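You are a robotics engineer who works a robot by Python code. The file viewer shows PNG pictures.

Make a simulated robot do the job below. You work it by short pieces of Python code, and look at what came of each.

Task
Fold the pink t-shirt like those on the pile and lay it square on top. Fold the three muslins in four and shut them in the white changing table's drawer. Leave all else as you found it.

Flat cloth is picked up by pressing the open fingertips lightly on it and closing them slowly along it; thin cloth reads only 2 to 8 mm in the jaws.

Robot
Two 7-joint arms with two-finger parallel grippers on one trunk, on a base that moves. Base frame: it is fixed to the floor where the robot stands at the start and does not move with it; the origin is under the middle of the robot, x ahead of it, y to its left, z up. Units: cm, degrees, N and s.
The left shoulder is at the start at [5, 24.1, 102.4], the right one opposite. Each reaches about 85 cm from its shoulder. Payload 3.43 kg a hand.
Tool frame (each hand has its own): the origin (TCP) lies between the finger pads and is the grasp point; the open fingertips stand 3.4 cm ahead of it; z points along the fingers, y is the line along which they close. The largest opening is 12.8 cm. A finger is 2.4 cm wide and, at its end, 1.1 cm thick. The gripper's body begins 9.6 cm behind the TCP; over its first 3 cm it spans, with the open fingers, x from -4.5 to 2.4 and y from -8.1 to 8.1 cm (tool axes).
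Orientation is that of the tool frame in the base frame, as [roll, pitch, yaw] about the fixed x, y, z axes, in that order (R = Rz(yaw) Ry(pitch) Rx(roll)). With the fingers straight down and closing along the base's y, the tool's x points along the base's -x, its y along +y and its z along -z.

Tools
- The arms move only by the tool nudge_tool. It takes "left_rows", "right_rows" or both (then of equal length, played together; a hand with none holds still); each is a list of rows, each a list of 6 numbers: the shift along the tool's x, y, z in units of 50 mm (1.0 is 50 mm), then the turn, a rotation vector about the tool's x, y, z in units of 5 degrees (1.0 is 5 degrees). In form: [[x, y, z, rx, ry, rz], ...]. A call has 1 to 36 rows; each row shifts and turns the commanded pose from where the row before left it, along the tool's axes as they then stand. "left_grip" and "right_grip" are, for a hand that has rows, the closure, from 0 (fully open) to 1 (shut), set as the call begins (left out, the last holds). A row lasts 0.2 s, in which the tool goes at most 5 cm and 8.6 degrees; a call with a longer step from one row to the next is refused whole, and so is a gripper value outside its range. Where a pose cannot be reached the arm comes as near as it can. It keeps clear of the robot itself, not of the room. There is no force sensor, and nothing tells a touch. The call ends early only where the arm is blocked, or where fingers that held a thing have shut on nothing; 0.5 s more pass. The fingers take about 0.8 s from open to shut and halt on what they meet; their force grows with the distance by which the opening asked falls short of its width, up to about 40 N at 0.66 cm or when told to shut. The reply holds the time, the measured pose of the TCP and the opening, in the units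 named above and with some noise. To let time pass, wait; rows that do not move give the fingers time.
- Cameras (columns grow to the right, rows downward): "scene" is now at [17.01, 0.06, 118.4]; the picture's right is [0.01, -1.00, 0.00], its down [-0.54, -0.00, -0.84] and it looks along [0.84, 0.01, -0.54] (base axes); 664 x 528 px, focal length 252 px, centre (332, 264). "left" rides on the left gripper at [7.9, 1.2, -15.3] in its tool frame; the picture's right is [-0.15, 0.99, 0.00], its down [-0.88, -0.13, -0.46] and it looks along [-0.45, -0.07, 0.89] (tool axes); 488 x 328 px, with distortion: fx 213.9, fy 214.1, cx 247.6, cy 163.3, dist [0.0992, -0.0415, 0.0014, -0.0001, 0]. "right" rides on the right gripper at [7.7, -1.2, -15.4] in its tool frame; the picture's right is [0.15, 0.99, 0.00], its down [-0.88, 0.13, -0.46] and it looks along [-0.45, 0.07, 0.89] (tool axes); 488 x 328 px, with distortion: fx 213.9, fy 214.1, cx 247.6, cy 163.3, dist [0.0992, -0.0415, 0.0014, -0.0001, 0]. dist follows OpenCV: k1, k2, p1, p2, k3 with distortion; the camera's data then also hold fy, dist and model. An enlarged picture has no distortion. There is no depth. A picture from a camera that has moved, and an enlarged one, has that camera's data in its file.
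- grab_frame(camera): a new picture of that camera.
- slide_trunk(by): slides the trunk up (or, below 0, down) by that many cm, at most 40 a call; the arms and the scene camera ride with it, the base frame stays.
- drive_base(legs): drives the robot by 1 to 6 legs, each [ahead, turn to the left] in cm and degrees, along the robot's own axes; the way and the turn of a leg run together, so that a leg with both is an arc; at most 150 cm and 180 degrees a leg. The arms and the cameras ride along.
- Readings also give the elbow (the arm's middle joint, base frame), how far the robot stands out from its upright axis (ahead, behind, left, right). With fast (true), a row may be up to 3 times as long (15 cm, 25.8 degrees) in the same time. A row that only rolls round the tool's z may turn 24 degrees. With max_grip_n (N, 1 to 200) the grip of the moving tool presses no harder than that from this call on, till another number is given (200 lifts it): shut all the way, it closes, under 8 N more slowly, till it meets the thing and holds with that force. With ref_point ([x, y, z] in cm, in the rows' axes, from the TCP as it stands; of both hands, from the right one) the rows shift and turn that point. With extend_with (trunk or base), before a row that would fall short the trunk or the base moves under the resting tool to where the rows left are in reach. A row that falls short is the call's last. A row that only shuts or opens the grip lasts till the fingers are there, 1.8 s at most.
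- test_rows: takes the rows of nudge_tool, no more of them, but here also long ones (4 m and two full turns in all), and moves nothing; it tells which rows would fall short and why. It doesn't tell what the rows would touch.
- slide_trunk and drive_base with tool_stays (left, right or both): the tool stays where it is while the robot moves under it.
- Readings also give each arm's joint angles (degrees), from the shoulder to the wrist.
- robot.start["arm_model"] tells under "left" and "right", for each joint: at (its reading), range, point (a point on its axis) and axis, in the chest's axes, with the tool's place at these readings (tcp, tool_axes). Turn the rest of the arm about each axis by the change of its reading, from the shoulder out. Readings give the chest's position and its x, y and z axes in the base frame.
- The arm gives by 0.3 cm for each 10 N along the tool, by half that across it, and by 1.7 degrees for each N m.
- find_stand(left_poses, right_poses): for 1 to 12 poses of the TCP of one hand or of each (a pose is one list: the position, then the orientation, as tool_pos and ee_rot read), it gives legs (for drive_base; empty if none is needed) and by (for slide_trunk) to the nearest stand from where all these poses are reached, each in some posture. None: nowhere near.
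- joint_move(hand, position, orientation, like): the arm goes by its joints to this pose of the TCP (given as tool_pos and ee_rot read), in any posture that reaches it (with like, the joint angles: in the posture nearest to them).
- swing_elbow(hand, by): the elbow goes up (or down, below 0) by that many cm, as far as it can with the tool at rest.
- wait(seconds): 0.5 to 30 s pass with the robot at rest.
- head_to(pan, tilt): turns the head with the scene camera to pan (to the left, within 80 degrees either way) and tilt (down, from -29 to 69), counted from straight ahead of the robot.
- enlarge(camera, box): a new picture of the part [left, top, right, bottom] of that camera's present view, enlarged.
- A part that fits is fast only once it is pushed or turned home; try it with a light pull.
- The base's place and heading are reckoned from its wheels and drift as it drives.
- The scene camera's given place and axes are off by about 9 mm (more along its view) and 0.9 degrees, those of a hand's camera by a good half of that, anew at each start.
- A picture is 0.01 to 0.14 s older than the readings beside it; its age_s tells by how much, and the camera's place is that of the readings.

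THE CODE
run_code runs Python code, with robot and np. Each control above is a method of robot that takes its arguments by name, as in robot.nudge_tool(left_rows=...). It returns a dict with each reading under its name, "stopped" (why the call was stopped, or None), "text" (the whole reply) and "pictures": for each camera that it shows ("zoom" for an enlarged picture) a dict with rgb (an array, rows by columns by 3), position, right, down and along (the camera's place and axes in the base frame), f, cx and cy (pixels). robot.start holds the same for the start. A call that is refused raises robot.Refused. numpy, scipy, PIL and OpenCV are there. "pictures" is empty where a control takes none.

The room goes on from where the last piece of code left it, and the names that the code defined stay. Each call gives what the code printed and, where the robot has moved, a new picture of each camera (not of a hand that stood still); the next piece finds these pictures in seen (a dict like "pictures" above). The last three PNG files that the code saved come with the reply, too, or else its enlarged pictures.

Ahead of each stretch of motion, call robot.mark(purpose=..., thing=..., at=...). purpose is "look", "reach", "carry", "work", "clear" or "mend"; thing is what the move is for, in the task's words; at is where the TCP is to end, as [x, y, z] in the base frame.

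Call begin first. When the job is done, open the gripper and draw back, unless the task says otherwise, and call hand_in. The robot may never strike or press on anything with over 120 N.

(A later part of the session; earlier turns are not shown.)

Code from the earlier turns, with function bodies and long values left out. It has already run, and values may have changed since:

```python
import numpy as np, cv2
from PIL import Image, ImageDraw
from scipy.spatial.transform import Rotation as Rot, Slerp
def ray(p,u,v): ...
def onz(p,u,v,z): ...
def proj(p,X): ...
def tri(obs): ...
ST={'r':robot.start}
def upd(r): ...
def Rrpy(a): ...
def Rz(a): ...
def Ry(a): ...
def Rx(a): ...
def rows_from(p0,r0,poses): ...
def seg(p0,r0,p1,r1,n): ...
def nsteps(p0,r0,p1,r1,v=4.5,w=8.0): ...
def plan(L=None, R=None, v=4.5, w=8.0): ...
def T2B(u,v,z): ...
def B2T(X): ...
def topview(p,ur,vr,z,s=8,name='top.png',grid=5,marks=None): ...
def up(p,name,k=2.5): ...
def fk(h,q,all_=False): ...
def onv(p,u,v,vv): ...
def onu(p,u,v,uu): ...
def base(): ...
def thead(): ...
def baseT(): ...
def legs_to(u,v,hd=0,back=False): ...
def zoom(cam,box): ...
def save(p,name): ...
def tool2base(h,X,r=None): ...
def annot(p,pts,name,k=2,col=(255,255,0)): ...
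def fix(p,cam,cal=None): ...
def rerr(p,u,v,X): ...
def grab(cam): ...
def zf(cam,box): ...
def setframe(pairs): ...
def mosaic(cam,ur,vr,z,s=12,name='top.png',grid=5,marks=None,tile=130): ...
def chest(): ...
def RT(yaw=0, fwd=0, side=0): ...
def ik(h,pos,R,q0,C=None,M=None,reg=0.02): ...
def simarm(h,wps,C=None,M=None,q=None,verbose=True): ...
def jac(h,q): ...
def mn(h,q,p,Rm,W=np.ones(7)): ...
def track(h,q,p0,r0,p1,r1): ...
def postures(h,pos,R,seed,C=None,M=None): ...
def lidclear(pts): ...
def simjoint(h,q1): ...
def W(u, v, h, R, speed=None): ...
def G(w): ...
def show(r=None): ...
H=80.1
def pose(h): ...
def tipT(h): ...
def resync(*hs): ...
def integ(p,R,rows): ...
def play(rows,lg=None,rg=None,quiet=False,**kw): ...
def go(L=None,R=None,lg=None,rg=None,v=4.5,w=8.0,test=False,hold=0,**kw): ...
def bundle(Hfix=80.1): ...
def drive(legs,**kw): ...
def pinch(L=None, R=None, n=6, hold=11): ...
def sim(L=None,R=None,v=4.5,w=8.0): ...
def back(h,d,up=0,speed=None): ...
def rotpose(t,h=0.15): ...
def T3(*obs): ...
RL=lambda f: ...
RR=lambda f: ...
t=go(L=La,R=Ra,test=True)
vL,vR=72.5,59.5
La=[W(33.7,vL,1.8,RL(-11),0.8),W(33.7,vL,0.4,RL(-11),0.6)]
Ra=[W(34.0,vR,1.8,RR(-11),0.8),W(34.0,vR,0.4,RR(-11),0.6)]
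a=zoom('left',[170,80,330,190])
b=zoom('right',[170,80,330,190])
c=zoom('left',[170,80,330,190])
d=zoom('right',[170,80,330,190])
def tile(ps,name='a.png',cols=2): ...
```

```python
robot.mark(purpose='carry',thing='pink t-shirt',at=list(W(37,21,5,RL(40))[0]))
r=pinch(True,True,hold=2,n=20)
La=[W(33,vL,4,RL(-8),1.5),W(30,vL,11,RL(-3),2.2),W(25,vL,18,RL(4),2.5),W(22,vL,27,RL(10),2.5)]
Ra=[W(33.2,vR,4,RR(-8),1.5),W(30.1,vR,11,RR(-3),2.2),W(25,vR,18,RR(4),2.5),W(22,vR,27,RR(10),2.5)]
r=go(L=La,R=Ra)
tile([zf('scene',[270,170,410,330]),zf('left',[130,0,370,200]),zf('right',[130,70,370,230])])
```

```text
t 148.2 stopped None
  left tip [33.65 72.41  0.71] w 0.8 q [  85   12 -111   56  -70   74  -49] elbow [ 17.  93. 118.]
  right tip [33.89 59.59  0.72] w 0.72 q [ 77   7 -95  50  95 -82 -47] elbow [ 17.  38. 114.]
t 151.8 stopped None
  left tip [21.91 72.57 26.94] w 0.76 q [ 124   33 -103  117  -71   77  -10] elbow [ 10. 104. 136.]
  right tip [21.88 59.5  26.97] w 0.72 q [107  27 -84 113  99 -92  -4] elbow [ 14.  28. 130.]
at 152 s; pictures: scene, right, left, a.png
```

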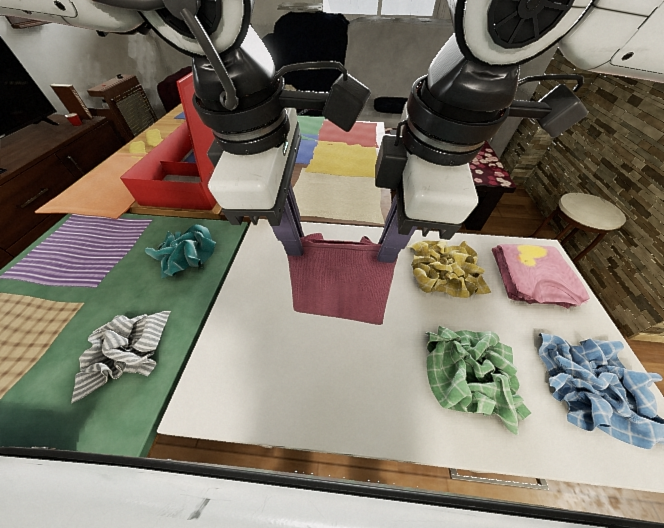

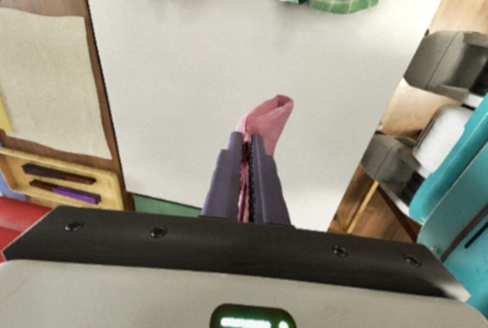

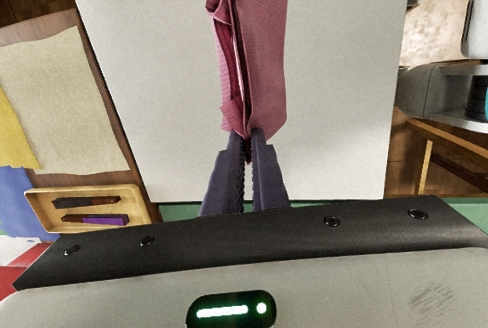

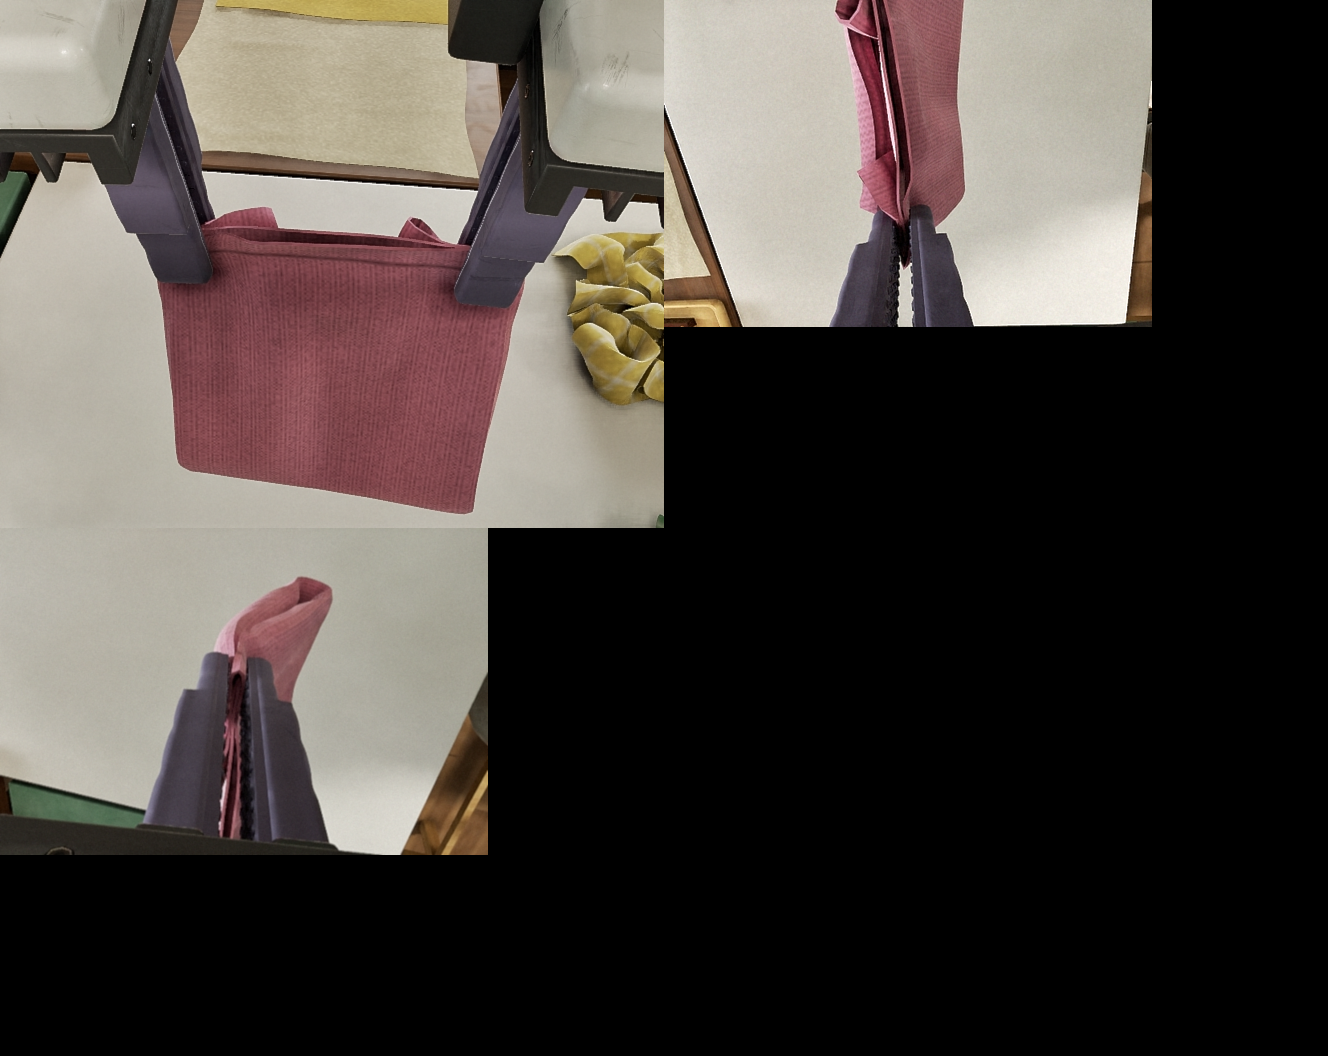

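```python
def stand_CM(u,v,hd,z=121.4):
    C=T2B(u,v,z); M=Rz(thead()+hd).as_matrix(); return C,M
def simat(stand,L=None,R=None):
    C0,M0=chest(); C,M=stand_CM(*stand)
    for h,wps in (('left',L),('right',R)):
        if wps is None: continue
        q=np.array(ST['r'][h+'_joint angles'],float); p,Rr=pose(h)
        cur=(M@(M0.T@(p-C0))+C,Rot.from_matrix(M@M0.T)*Rr)
        for wp in wps:
            me=0;mc=99
            for p,r_ in seg(*cur,wp[0],wp[1],nsteps(*cur,wp[0],wp[1],2.5,6)):
                q,e=mn(h,q,M.T@(p-C),M.T@r_.as_matrix()); me=max(me,e); pts=fk(h,q,True)[2]
                if h=='left': mc=min(mc,lidclear((pts@M.T+C)[[1,3,5]]))
            cur=wp[:2]
            print(h[0],B2T(wp[0]).round(1),'q',q.round().astype(int),'err %.1f'%me,'elbow(rob)',pts[3].round(),'wrist(rob)',pts[5].round(),'lid %.0f'%mc if h=='left' else '')
La=[W(50,21.5,24,RL(50)),W(50,21.5,20,RL(50)),W(43,21.5,15,RL(50)),W(38,21.5,4.5,RL(48))]
Ra=[W(50,8.5,24,RR(50)),W(50,8.5,20,RR(50)),W(43,8.5,15,RR(50)),W(38,8.5,4.5,RR(48))]
for st in [(-21,45,-22),(-21,42,-22),(-21,42,-28),(-19,28,0)]:
    print(st); simat(st,La,Ra)
```

```text
(-21, 45, -22)
l [ 47.4  21.8 106.3] q [ 106   -4 -121   56 -111   62    2] err 0.0 elbow(rob) [35. 20.  7.] wrist(rob) [55. -1.  0.] lid 40
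l [ 47.4  21.8 102.3] q [ 102   -4 -124   56 -114   60    5] err 0.0 elbow(rob) [35. 20.  5.] wrist(rob) [55. -1. -4.] lid 40
l [40.4 21.8 97.3] q [ 102   -5 -126   70 -120   65   23] err 0.0 elbow(rob) [35. 20.  5.] wrist(rob) [48. -4. -9.] lid 40
l [35.5 21.8 86.9] q [  91  -10 -131   69 -127   65   34] err 0.0 elbow(rob) [35. 17. -1.] wrist(rob) [ 44.  -5. -19.] lid 40
r [ 47.4   8.2 106.3] q [ 88  18 -85  52  79 -42 -78] err 0.0 elbow(rob) [ 35. -32.  -1.] wrist(rob) [ 61. -17.   0.] 
r [ 47.4   8.2 102.3] q [ 84  18 -86  51  78 -38 -78] err 0.0 elbow(rob) [ 35. -32.  -3.] wrist(rob) [ 61. -17.  -4.] 
r [40.4  8.2 97.3] q [ 80  32 -91  75  62 -35 -58] err 0.0 elbow(rob) [ 32. -39.  -5.] wrist(rob) [ 55. -20.  -9.] 
r [35.5  8.2 86.9] q [ 69  36 -92  80  47 -29 -48] err 0.0 elbow(rob) [ 30. -41.  -9.] wrist(rob) [ 51. -21. -19.] 
(-21, 42, -22)
l [ 47.4  21.8 106.3] q [ 108    2 -122   65 -114   62    5] err 0.0 elbow(rob) [35. 24.  9.] wrist(rob) [54.  2.  0.] lid 43
l [ 47.4  21.8 102.3] q [ 104    2 -124   65 -117   60    9] err 0.0 elbow(rob) [35. 23.  6.] wrist(rob) [54.  2. -4.] lid 43
l [40.4 21.8 97.3] q [ 103    0 -126   79 -123   66   25] err 0.0 elbow(rob) [35. 23.  6.] wrist(rob) [47. -1. -9.] lid 43
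l [35.5 21.8 86.9] q [  92   -5 -131   78 -131   67   37] err 0.0 elbow(rob) [36. 20. -0.] wrist(rob) [ 43.  -2. -19.] lid 43
r [ 47.4   8.2 106.3] q [ 88  17 -87  55  75 -42 -71] err 0.0 elbow(rob) [ 35. -31.  -1.] wrist(rob) [ 60. -14.   0.] 
r [ 47.4   8.2 102.3] q [ 85  16 -88  54  73 -39 -70] err 0.0 elbow(rob) [ 35. -31.  -3.] wrist(rob) [ 60. -14.  -4.] 
r [40.4  8.2 97.3] q [ 81  30 -92  78  56 -37 -50] err 0.0 elbow(rob) [ 33. -38.  -5.] wrist(rob) [ 54. -17.  -9.] 
r [35.5  8.2 86.9] q [ 69  33 -94  82  41 -32 -40] err 0.0 elbow(rob) [ 30. -40. -10.] wrist(rob) [ 50. -18. -19.] 
(-21, 42, -28)
l [ 47.4  21.8 106.3] q [ 110   12 -123   75 -116   65   10] err 0.0 elbow(rob) [34. 29. 10.] wrist(rob) [53.  7.  0.] lid 45
l [ 47.4  21.8 102.3] q [ 106   11 -125   74 -120   63   14] err 0.0 elbow(rob) [35. 28.  8.] wrist(rob) [53.  7. -4.] lid 45
l [40.4 21.8 97.3] q [ 104    9 -127   86 -126   70   29] err 0.0 elbow(rob) [35. 27.  6.] wrist(rob) [47.  4. -9.] lid 45
l [35.5 21.8 86.9] q [  93    3 -131   85 -133   70   41] err 0.0 elbow(rob) [36. 24.  0.] wrist(rob) [ 43.   2. -19.] lid 45
r [ 47.4   8.2 106.3] q [ 88   4 -84  41  81 -42 -82] err 0.0 elbow(rob) [ 36. -24.  -1.] wrist(rob) [61. -8.  0.] 
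r [ 47.4   8.2 102.3] q [ 84   4 -85  40  79 -38 -82] err 0.0 elbow(rob) [ 36. -24.  -3.] wrist(rob) [61. -8. -4.] 
r [40.4  8.2 97.3] q [ 81  20 -92  69  62 -35 -57] err 0.0 elbow(rob) [ 34. -33.  -5.] wrist(rob) [ 55. -11.  -9.] 
r [35.5  8.2 86.9] q [ 71  24 -95  74  47 -30 -47] err 0.0 elbow(rob) [ 32. -35. -10.] wrist(rob) [ 51. -13. -19.] 
(-19, 28, 0)
l [ 47.4  21.8 106.3] q [ 108   -3 -117   71 -116   54   -1] err 0.0 elbow(rob) [35. 21.  9.] wrist(rob) [48. -4.  0.] lid 48
l [ 47.4  21.8 102.3] q [ 104   -4 -120   71 -121   53    3] err 0.0 elbow(rob) [35. 20.  7.] wrist(rob) [48. -4. -4.] lid 52
l [40.4 21.8 97.3] q [ 103   -3 -123   87 -131   60   21] err 0.0 elbow(rob) [35. 21.  6.] wrist(rob) [41. -4. -9.] lid 52
l [35.5 21.8 86.9] q [  92   -6 -129   88 -142   62   33] err 0.0 elbow(rob) [36. 19. -0.] wrist(rob) [ 37.  -4. -19.] lid 52
r [ 47.4   8.2 106.3] q [ 94  44 -95  97  50 -56 -25] err 0.0 elbow(rob) [ 29. -44.   1.] wrist(rob) [ 48. -22.   0.] 
r [ 47.4   8.2 102.3] q [ 90  44 -97  96  45 -53 -22] err 0.0 elbow(rob) [ 29. -44.  -0.] wrist(rob) [ 48. -22.  -4.] 
r [40.4  8.2 97.3] q [ 83  50 -99 112  31 -57 -10] err 0.0 elbow(rob) [ 26. -47.  -3.] wrist(rob) [ 41. -22.  -9.] 
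r [35.5  8.2 86.9] q [  70   50 -103  113   14  -56    2] err 0.0 elbow(rob) [ 25. -47.  -8.] wrist(rob) [ 37. -22. -19.]
at 152 s; pictures: none, as the robot has not moved
```

```python
p,h=baseT(); tgt=np.array([-21,43.]); hd=-22; pre=tgt-7*np.array([np.cos(np.radians(hd)),np.sin(np.radians(hd))])
a=np.array([-29.5,p[1]]); d=pre-a; ang=np.degrees(np.arctan2(d[1],d[0]))
legs=[[float(a[0]-p[0]),0],[0,float(ang-h)],[float(np.linalg.norm(d)),0],[0,float(hd-ang)],[7,0]]; print(legs)
r=drive(legs)
```

```text
[[-11.296005974436014, 0], [0, -83.41023925758749], [18.36383436877634, 0], [0, 61.7170434803331], [7, 0]]
t 161.9 stopped None
  left tip [19.36 35.17 26.87] w 0.72 q [ 124   33 -103  116  -71   77  -10] elbow [ 20.  69. 136.]
  right tip [14.17 23.31 26.95] w 0.68 q [107  27 -84 113  99 -92  -4] elbow [ -6.  -3. 130.]
base (array([-20.94,  43.54]), np.float64(-23.806804222745605)) [44.0, 28.0, 46.0, 42.0]
at 162 s; pictures: scene, right, left
```

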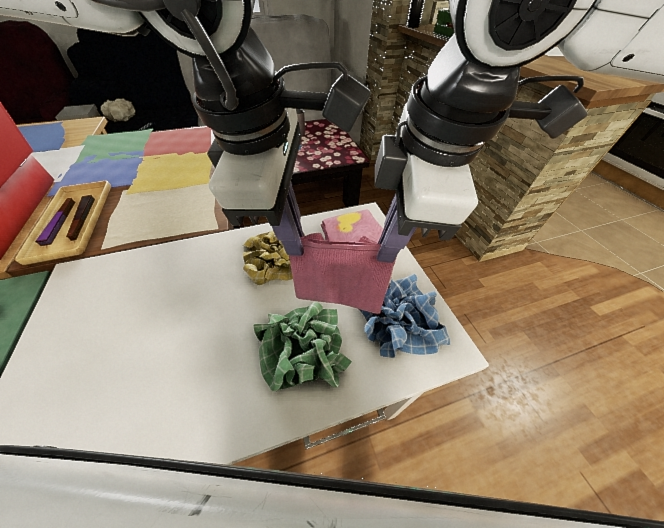

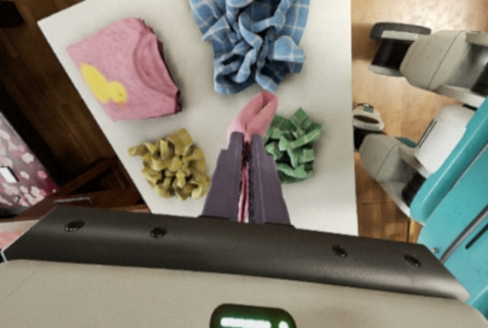

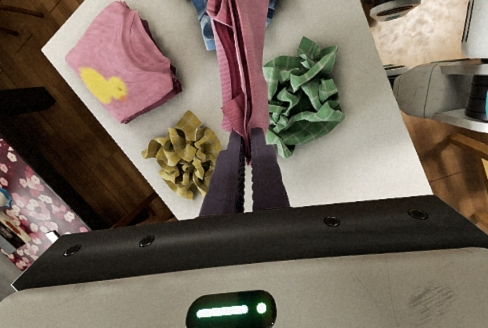

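```python
TC={'NR':(0,1.4),'NL':(0,96.5),'FL':(58.3,96.5),'FR':(58.3,1.4)}
def cornerviews(spec,half=14):
    out={};ims=[]
    for cam,k in spec:
        p=grab(cam); q=proj(p,T2B(*TC[k],H))[0]; Hh,Ww=p['rgb'].shape[:2]
        b=[np.clip(q[0]-half*1.26,0,Ww-2*half*1.26),np.clip(q[1]-half,0,Hh-2*half)]; z=zf(cam,[b[0],b[1],b[0]+2.52*half,b[1]+2*half])
        out[cam,k]=z; c=proj(z,T2B(*TC[k],H))[0]
        I=Image.fromarray(z['rgb']); d=ImageDraw.Draw(I); d.ellipse([c[0]-3,c[1]-3,c[0]+3,c[1]+3],outline=(255,0,0)); d.text((5,5),f'{cam} {k} {c.round()}',fill=(255,0,0)); ims.append(I)
    tile(ims,'a.png'); return out
CV=cornerviews([('scene','NR'),('scene','FL'),('scene','FR'),('left','FR')],half=28)
pl=zf('left',[35,0,200,130]);pr=zf('right',[35,5,200,130]); up(pl,'b.png',2);up(pr,'c.png',2)
```

```text
at 165 s; pictures: a.png, b.png, c.png
```

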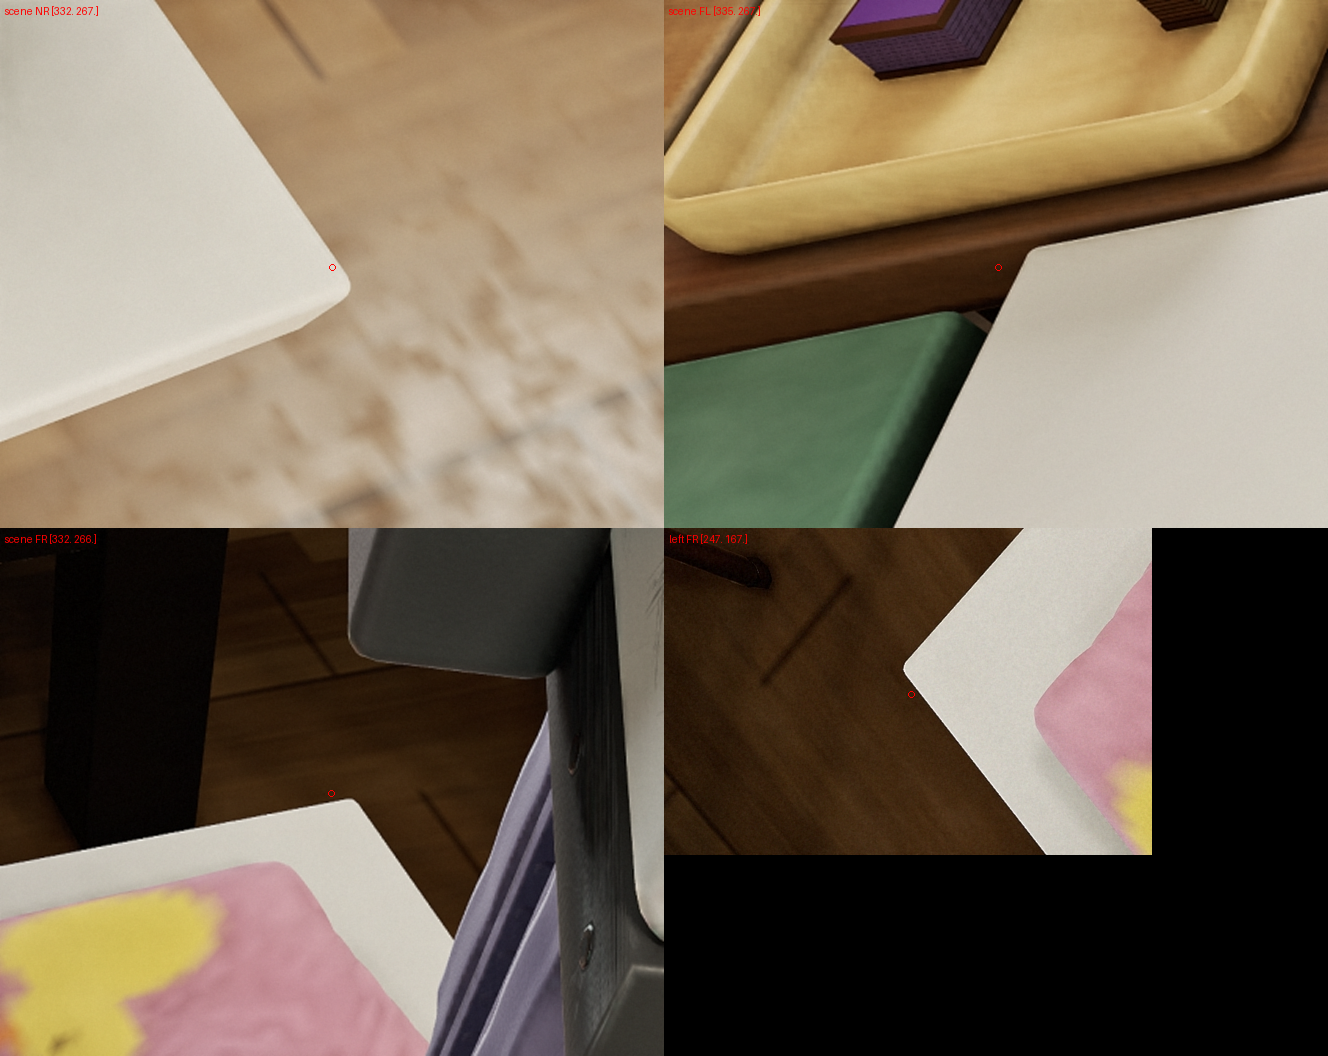

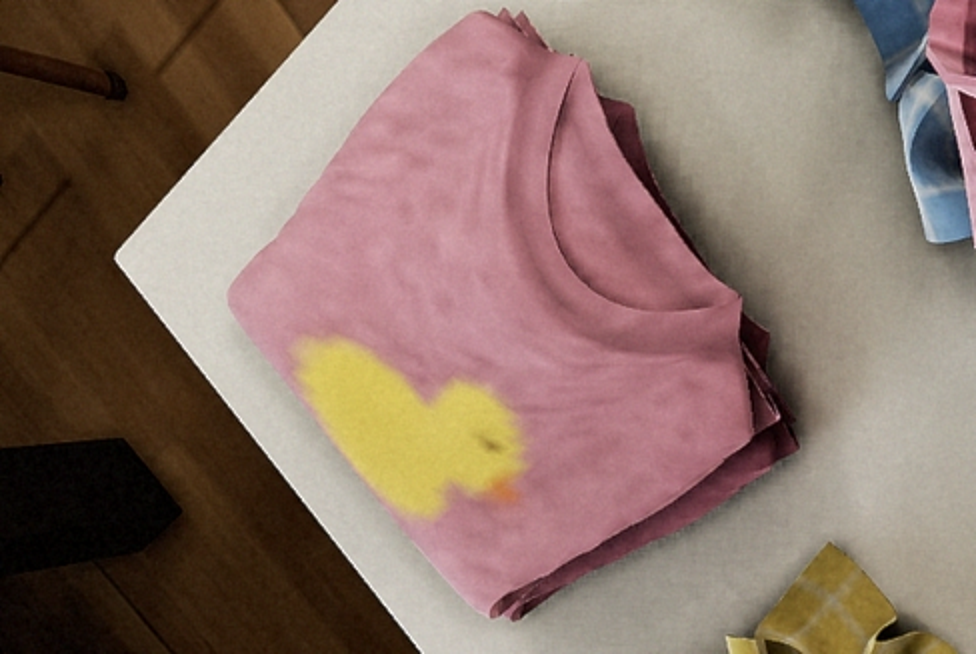

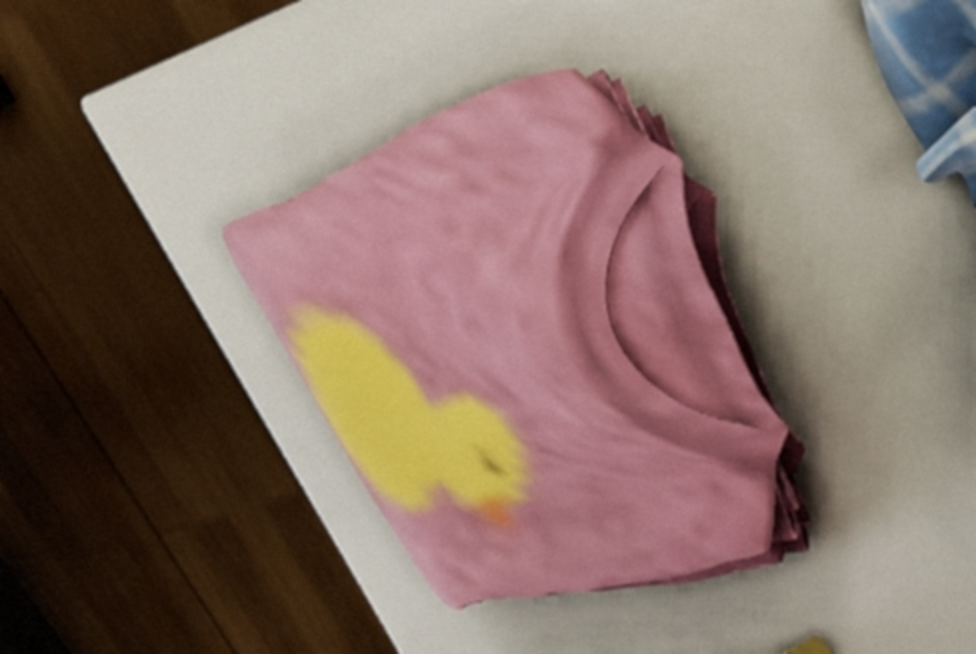

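```python
prs=[(onz(CV['scene','NR'],352,286,H),TC['NR']),(onz(CV['scene','FL'],1032-664,248,H),TC['FL']),(onz(CV['scene','FR'],354,797-528,H),TC['FR']),(onz(CV['left','FR'],902-664,668-528,H),TC['FR']),(onz(pr,80/2,100/2,H),TC['FR'])]
setframe(prs); print(baseT())
for k,a,b in [('neckL',(742,297),(790,431)),('neckR',(587,62),(682,160)),('shL',(753,438),(771,550)),('eye',(488,443),(490,463)),('FL',(492,617),(457,607)),('FR',(227,296),(223,234)),('botL',(799,449),(809,547))]:
    print(k,T3((pl,a[0]/2,a[1]/2),(pr,b[0]/2,b[1]/2)))
a=mosaic('left',(28,60),(-2,30),H+3.0,s=18,name=None);b=mosaic('right',(28,60),(-2,30),H+3.0,s=18,name=None);tile([a,b],'a.png')
```

```text
heading -13.623175769550508 resid [array([ 0.08, -0.09]), array([0.05, 0.04]), array([ 0.12, -0.02]), array([ 0.08, -0.09]), array([-0.33,  0.15])]
(array([-20.86,  43.37]), np.float64(-23.17682423044949))
neckL (array([32.11, 19.33,  3.62]), 0.13)
neckR (array([32.55, 10.21,  3.07]), 0.12)
shL (array([34.97, 23.38,  3.41]), 0.18)
eye (array([45.05, 17.7 ,  3.71]), 0.13)
FL (array([50.74, 22.86,  3.06]), 0.18)
FR (array([50.69,  7.95,  4.27]), 0.09)
botL (array([35.05, 24.13,  0.39]), 0.15)
at 165 s; pictures: a.png
```

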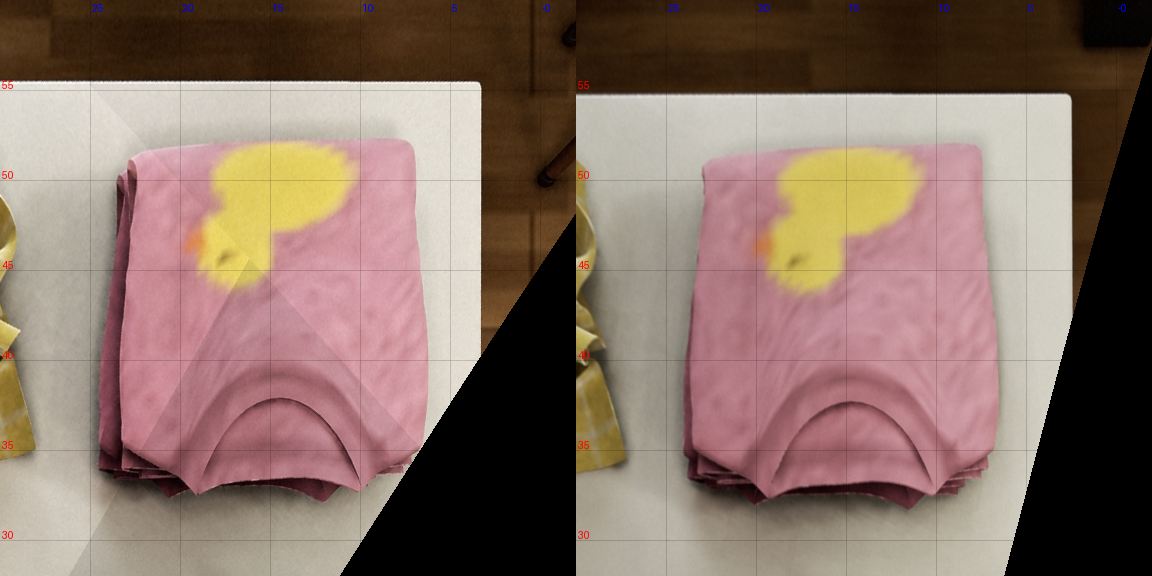

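```python
resync(); print(tipT('left'),tipT('right'),np.linalg.norm(tipT('left')-tipT('right')))
vL,vR=21.6,8.6
pl0,Rl0=pose('left');pr0,Rr0_=pose('right')
def both(p0l,R0l,p0r,R0r,p1l,R1l,p1r,R1r,n=6):
    # keep the distance between the two fingertip points while going from one pair of poses to another
    tl0=p0l+R0l.apply([0,0,3.4]);tr0=p0r+R0r.apply([0,0,3.4]);tl1=p1l+R1l.apply([0,0,3.4]);tr1=p1r+R1r.apply([0,0,3.4])
    sl=Slerp([0,1],Rot.concatenate([R0l,R1l]));sr=Slerp([0,1],Rot.concatenate([R0r,R1r]));L=[];R=[]
    d0=tl0-tr0;d1=tl1-tr1
    for t in np.linspace(0,1,n+1)[1:]:
        m=(tl0+tr0)/2*(1-t)+(tl1+tr1)/2*t; d=d0*(1-t)+d1*t; d*=(np.linalg.norm(d0)*(1-t)+np.linalg.norm(d1)*t)/np.linalg.norm(d)
        L.append((m+d/2-sl(t).apply([0,0,3.4]),sl(t)));R.append((m-d/2-sr(t).apply([0,0,3.4]),sr(t)))
    return L,R
La,Ra=both(pl0,Rl0,pr0,Rr0_,*W(48.5,vL,22.5,RL(48)),*W(48.5,vR,22.5,RR(48)),n=14)
Lb=[W(48.5,vL,19,RL(48)),W(42,vL,14.5,RL(48)),W(36.9,vL,5.2,RL(48))];Rb=[W(48.5,vR,19,RR(48)),W(42,vR,14.5,RR(48)),W(36.9,vR,5.2,RR(48))]
t=go(L=La+Lb,R=Ra+Rb,test=True)
if 'every row' in t['text']:
    r=go(L=La,R=Ra)
    za=zf('scene',[290,150,430,270]);zb=zf('left',[60,0,330,200]);zc=zf('right',[60,40,330,230]); up(za,'a.png',1.5);up(zb,'b.png',2);up(zc,'c.png',2)
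```

```text
[19.53 35.44 26.87] [14.48 23.52 26.95] 12.948247672037384
20 rows: every row is in reach
t 168.3 stopped None
  left tip [48.48 21.63 22.57] w 0.72 q [ 107    2 -121   66 -112   64    7] elbow [ 21.  51. 130.]
  right tip [48.48  8.65 22.52] w 0.68 q [ 88  18 -87  57  76 -44 -72] elbow [ -1.   0. 120.]
at 169 s; pictures: scene, right, left, a.png, b.png, c.png
```

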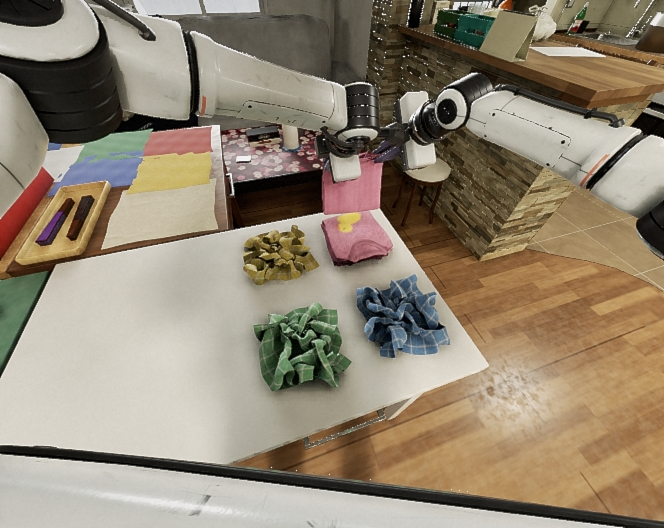

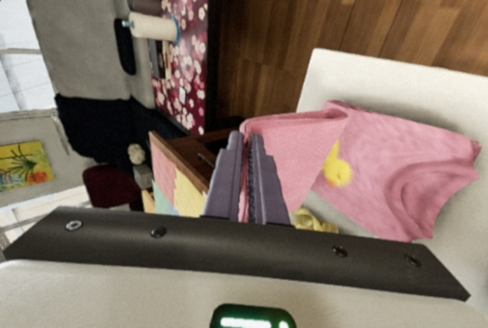

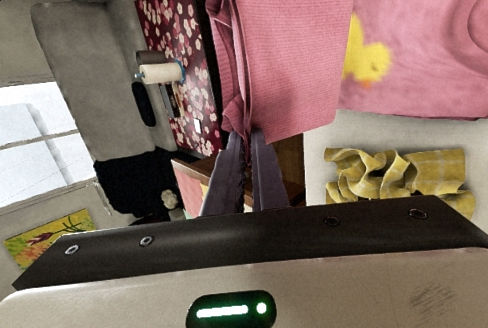

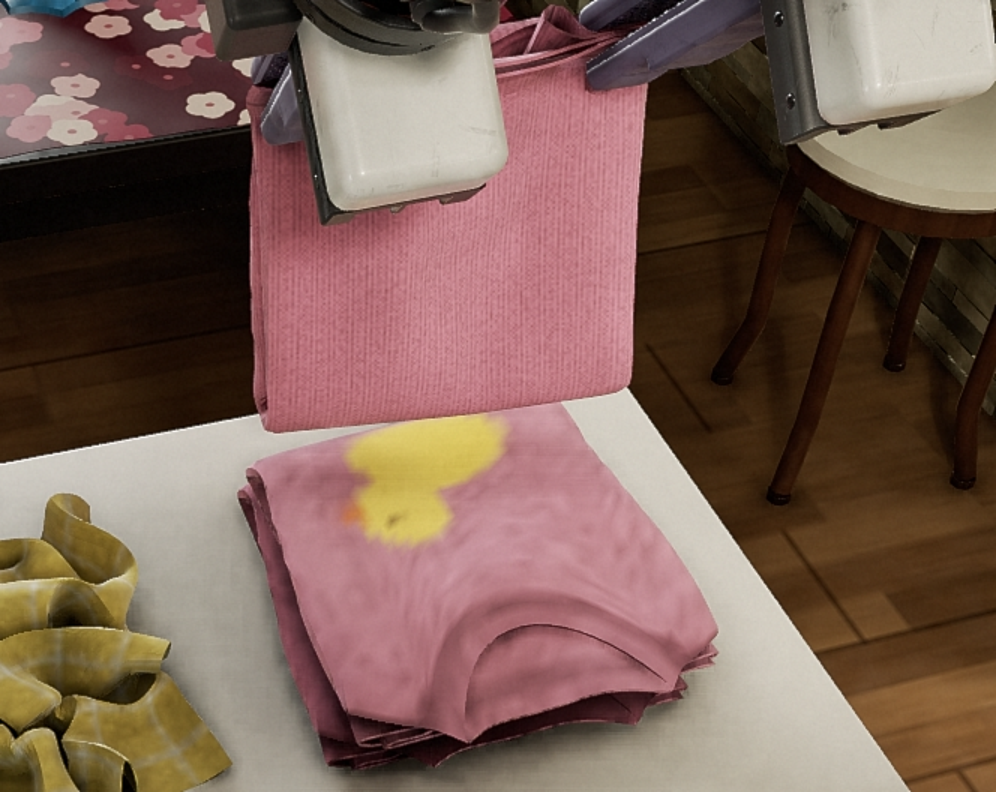

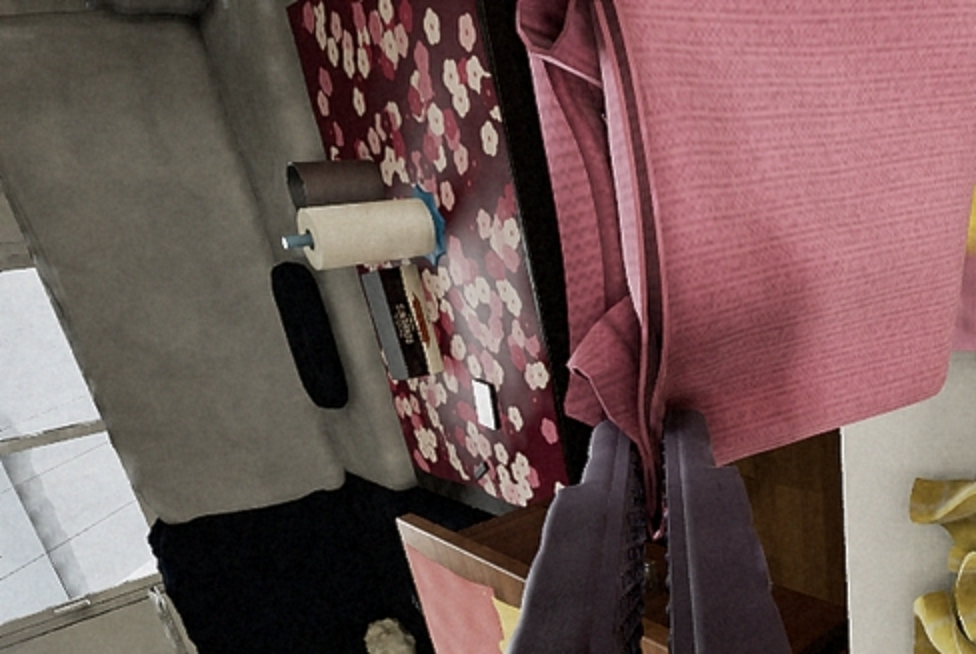

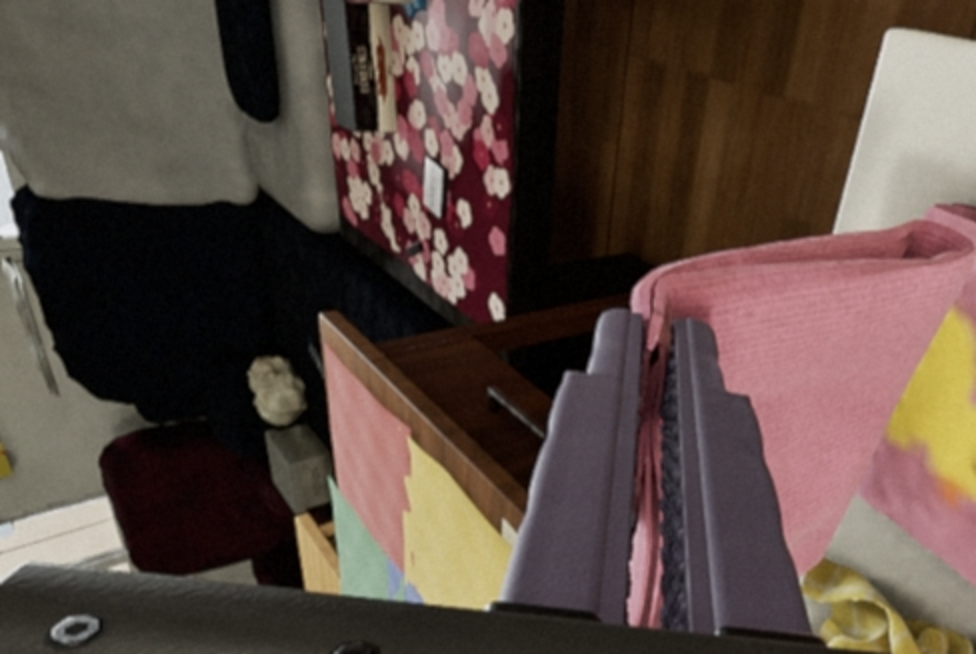

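```python
print('botL',T3((za,272/1.5,430/1.5),(zb,942/2,390/2)))
print('botR',T3((za,630/1.5,386/1.5),(zc,974/2,246/2)))
print('pile FL',B2T(onz(za,250/1.5,466/1.5,H+3.5)),'neckL',B2T(onz(za,469/1.5,742/1.5,H+3.6)),'neckR',B2T(onz(za,680/1.5,680/1.5,H+3.1)))
```

```text
botL (array([47.63, 22.96,  8.24]), 0.29)
botR (array([46.91,  6.7 ,  7.75]), 0.62)
pile FL [50.68 22.9  83.6 ] neckL [32.07 19.3  83.7 ] neckR [33.02  9.53 83.2 ]
at 169 s; pictures: none, as the robot has not moved
```

```python
vL,vR=21.75,8.8
path=[(51.8,21,48),(51.8,18.2,48),(48.5,17.6,48),(44.5,16.0,47),(40.8,13.2,46),(38.2,9.6,45),(37.2,7.0,45)]
La=[W(u,vL,h,RL(f),1.5) for u,h,f in path];Ra=[W(u+0.3,vR,h,RR(f),1.5) for u,h,f in path]
t=go(L=La,R=Ra,test=True)
if 'every row' in t['text']:
    r=go(L=La,R=Ra)
    za=zf('scene',[290,180,430,290]);zb=zf('left',[100,0,400,200]);zc=zf('right',[100,50,400,240]); up(za,'a.png',1.5);up(zb,'b.png',2);up(zc,'c.png',2)
```

```text
20 rows: every row is in reach
t 174.6 stopped None
  left tip [37.25 21.73  7.06] w 0.72 q [  96   -4 -128   80 -125   68   33] elbow [ 20.  49. 123.]
  right tip [37.54  8.85  6.99] w 0.68 q [ 74  34 -94  84  52 -36 -48] elbow [ -8.  -5. 114.]
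at 175 s; pictures: scene, right, left, a.png, b.png, c.png
```

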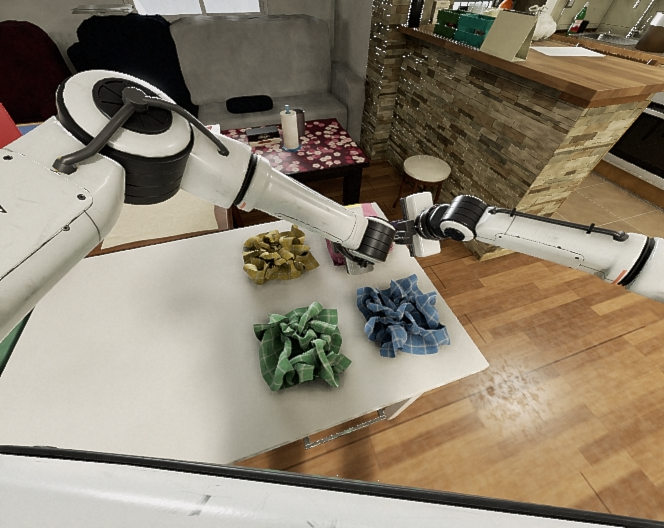

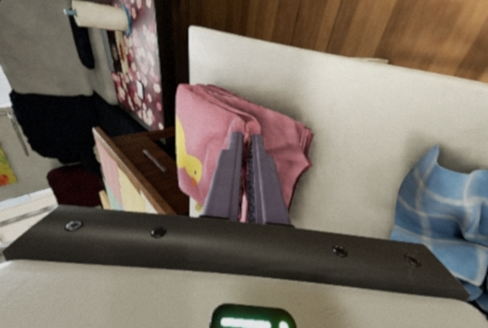

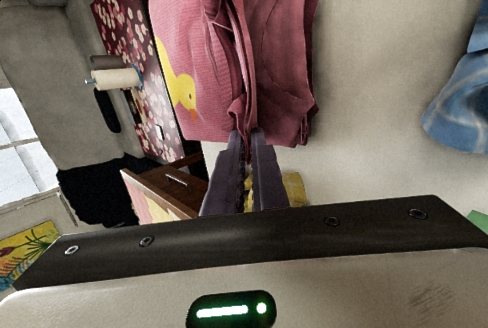

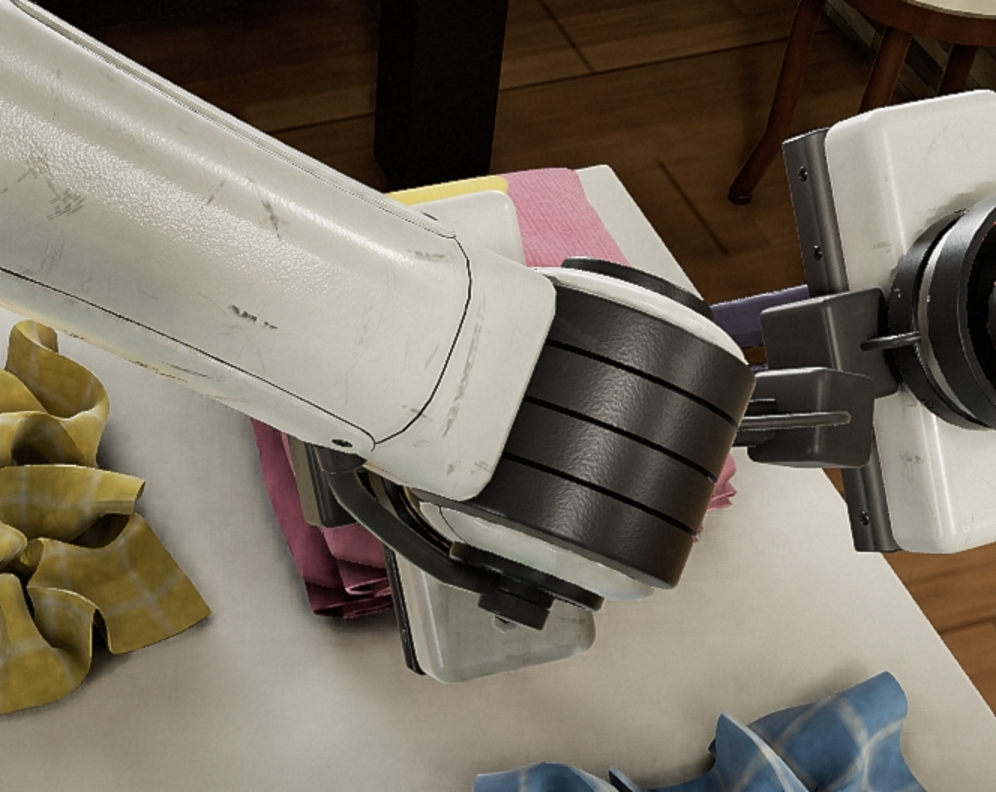

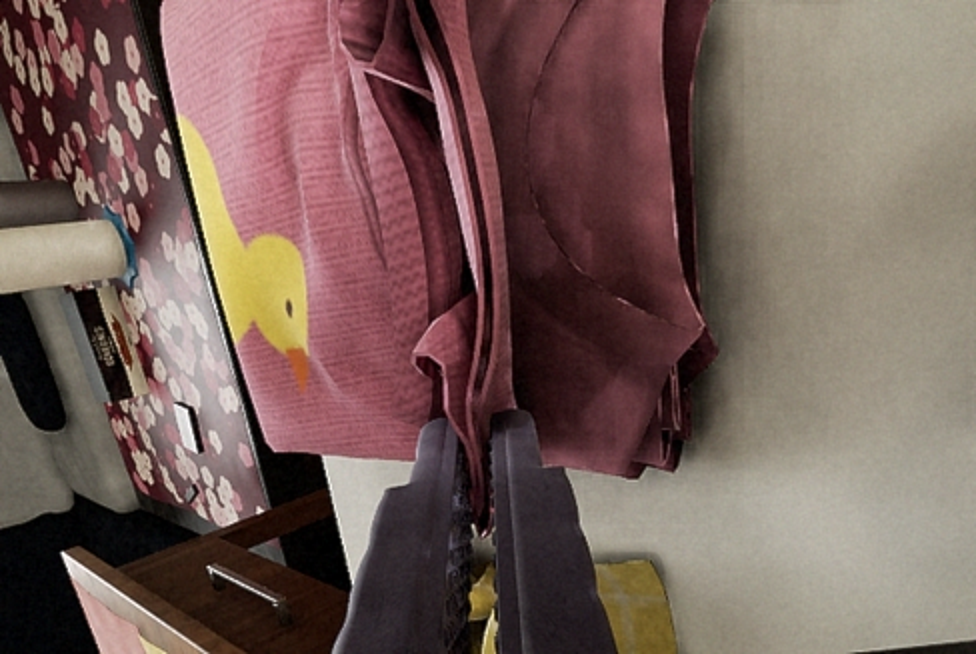

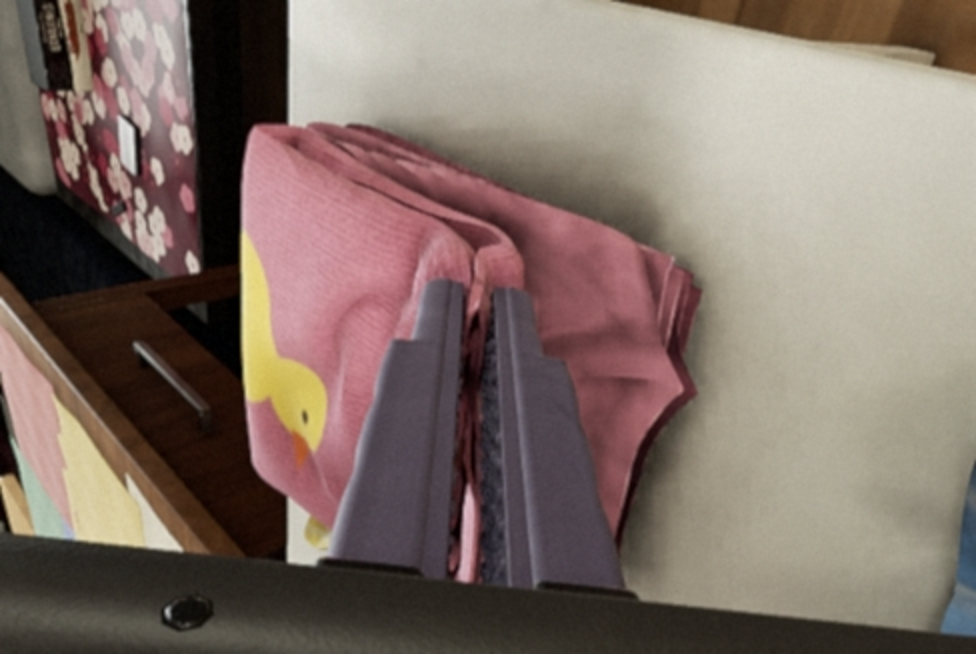

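```python
print('FR',T3((za,575/1.5,170/1.5),(zc,252/2,127/2)))
print('FL',T3((zb,270/2,449/2),(zc,257/2,474/2)))
print('eye',T3((zb,289/2,308/2),(zc,305/2,417/2)))
print('pile neck',B2T(onz(zb,703/2,327/2,H+3.6)),B2T(onz(zc,687/2,395/2,H+3.1)))
```

```text
FR (array([51.06,  7.15,  6.07]), 0.01)
FL (array([49.84, 22.86,  6.93]), 0.09)
eye (array([46.22, 17.48,  6.7 ]), 0.05)
pile neck [32.27 18.97 83.7 ] [32.53  9.96 83.2 ]
at 175 s; pictures: none, as the robot has not moved
```

```python
r=go(L=[W(36.7,vL,5.6,RL(45),0.8)],R=[W(37.0,vR,5.6,RR(45),0.8)])
robot.mark(purpose='clear',thing='pink t-shirt',at=list(W(22,40,16,RL(20))[0]))
La=[back('left',0,0.3),back('left',0,0.6),back('left',4.5,0.6,1.1),W(27,27,14,RL(35),3),W(20,46,18,RL(10),4)]
Ra=[back('right',0,0.3),back('right',0,0.6),back('right',4.5,0.6,1.1),W(28,7,14,RR(35),3),W(22,4,18,RR(20),4)]
t=go(L=La,R=Ra,test=True)
r=go(L=La,R=Ra,lg=G(2.6),rg=G(2.6),max_grip_n=200)
za=zf('scene',[305,190,415,280]); up(za,'a.png',1.5)
a=mosaic('scene',(28,60),(-2,30),H+5.5,s=18,name=None);b=mosaic('right',(28,60),(-2,30),H+5.5,s=18,name=None);tile([a,b],'b.png')
```

```text
t 175.8 stopped None
  left tip [36.73 21.71  5.7 ] w 0.72 q [  95   -4 -128   80 -126   68   34] elbow [ 20.  48. 122.]
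  right tip [37.04  8.86  5.63] w 0.68 q [ 73  35 -94  84  50 -35 -47] elbow [ -8.  -5. 113.]
17 rows: every row is in reach
t 179.7 stopped None
  left tip [19.95 45.95 18.03] w 2.6 q [ 120   50 -114  135  -88   74   15] elbow [ 20.  77. 131.]
  right tip [22.02  4.03 18.  ] w 2.56 q [ 94  51 -91 101  88 -71 -64] elbow [-15. -10. 123.]
at 180 s; pictures: scene, right, left, a.png, b.png
```

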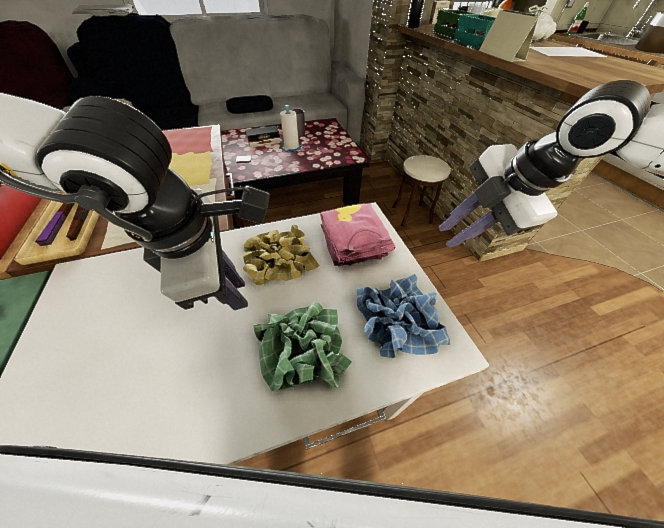

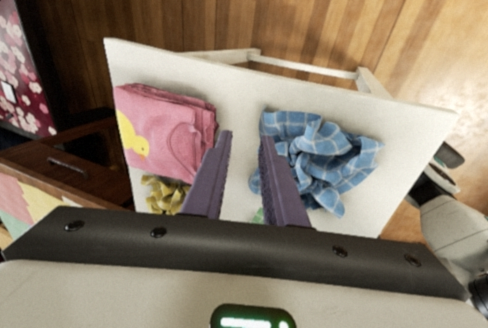

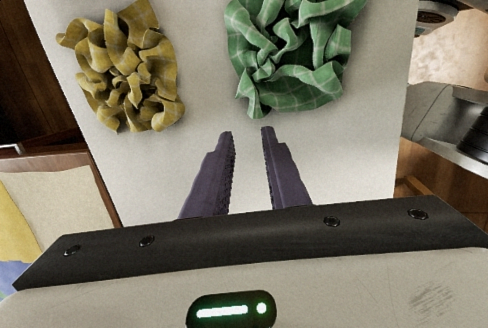

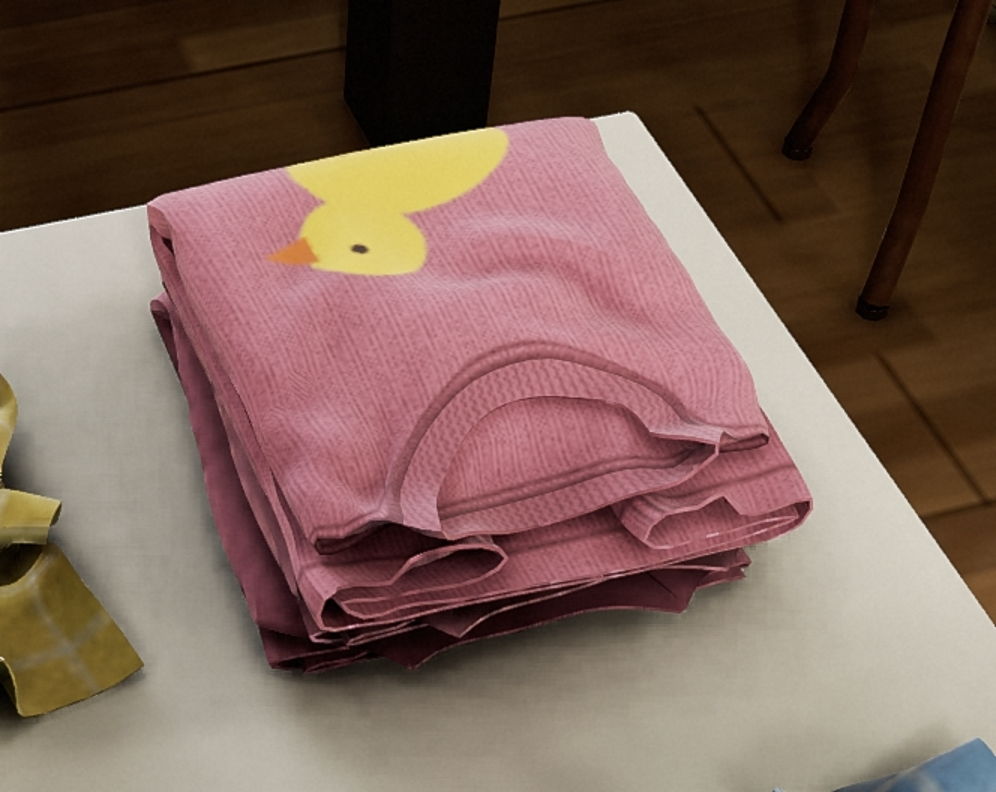

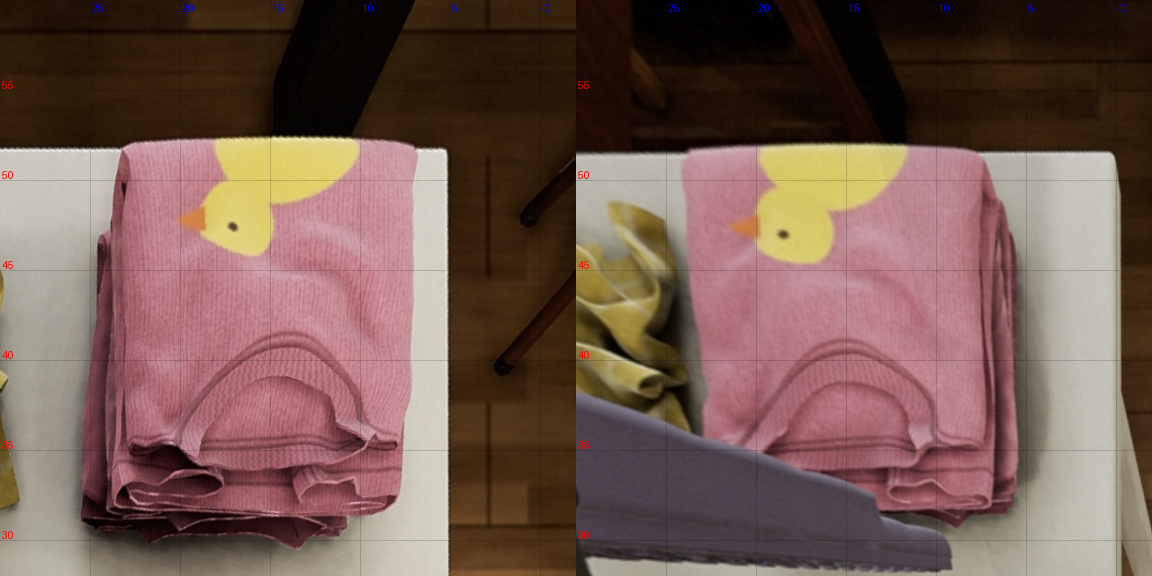

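```python
gs=zf('scene',[245,295,365,395]); gl=zf('left',[205,0,385,125]); up(gs,'a.png',1.6); up(gl,'b.png',2.2)
mosaic('scene',(0,32),(22,52),H+1.0,s=28,name='c.png',tile=100)
```

```text
at 180 s; pictures: a.png, b.png, c.png
```

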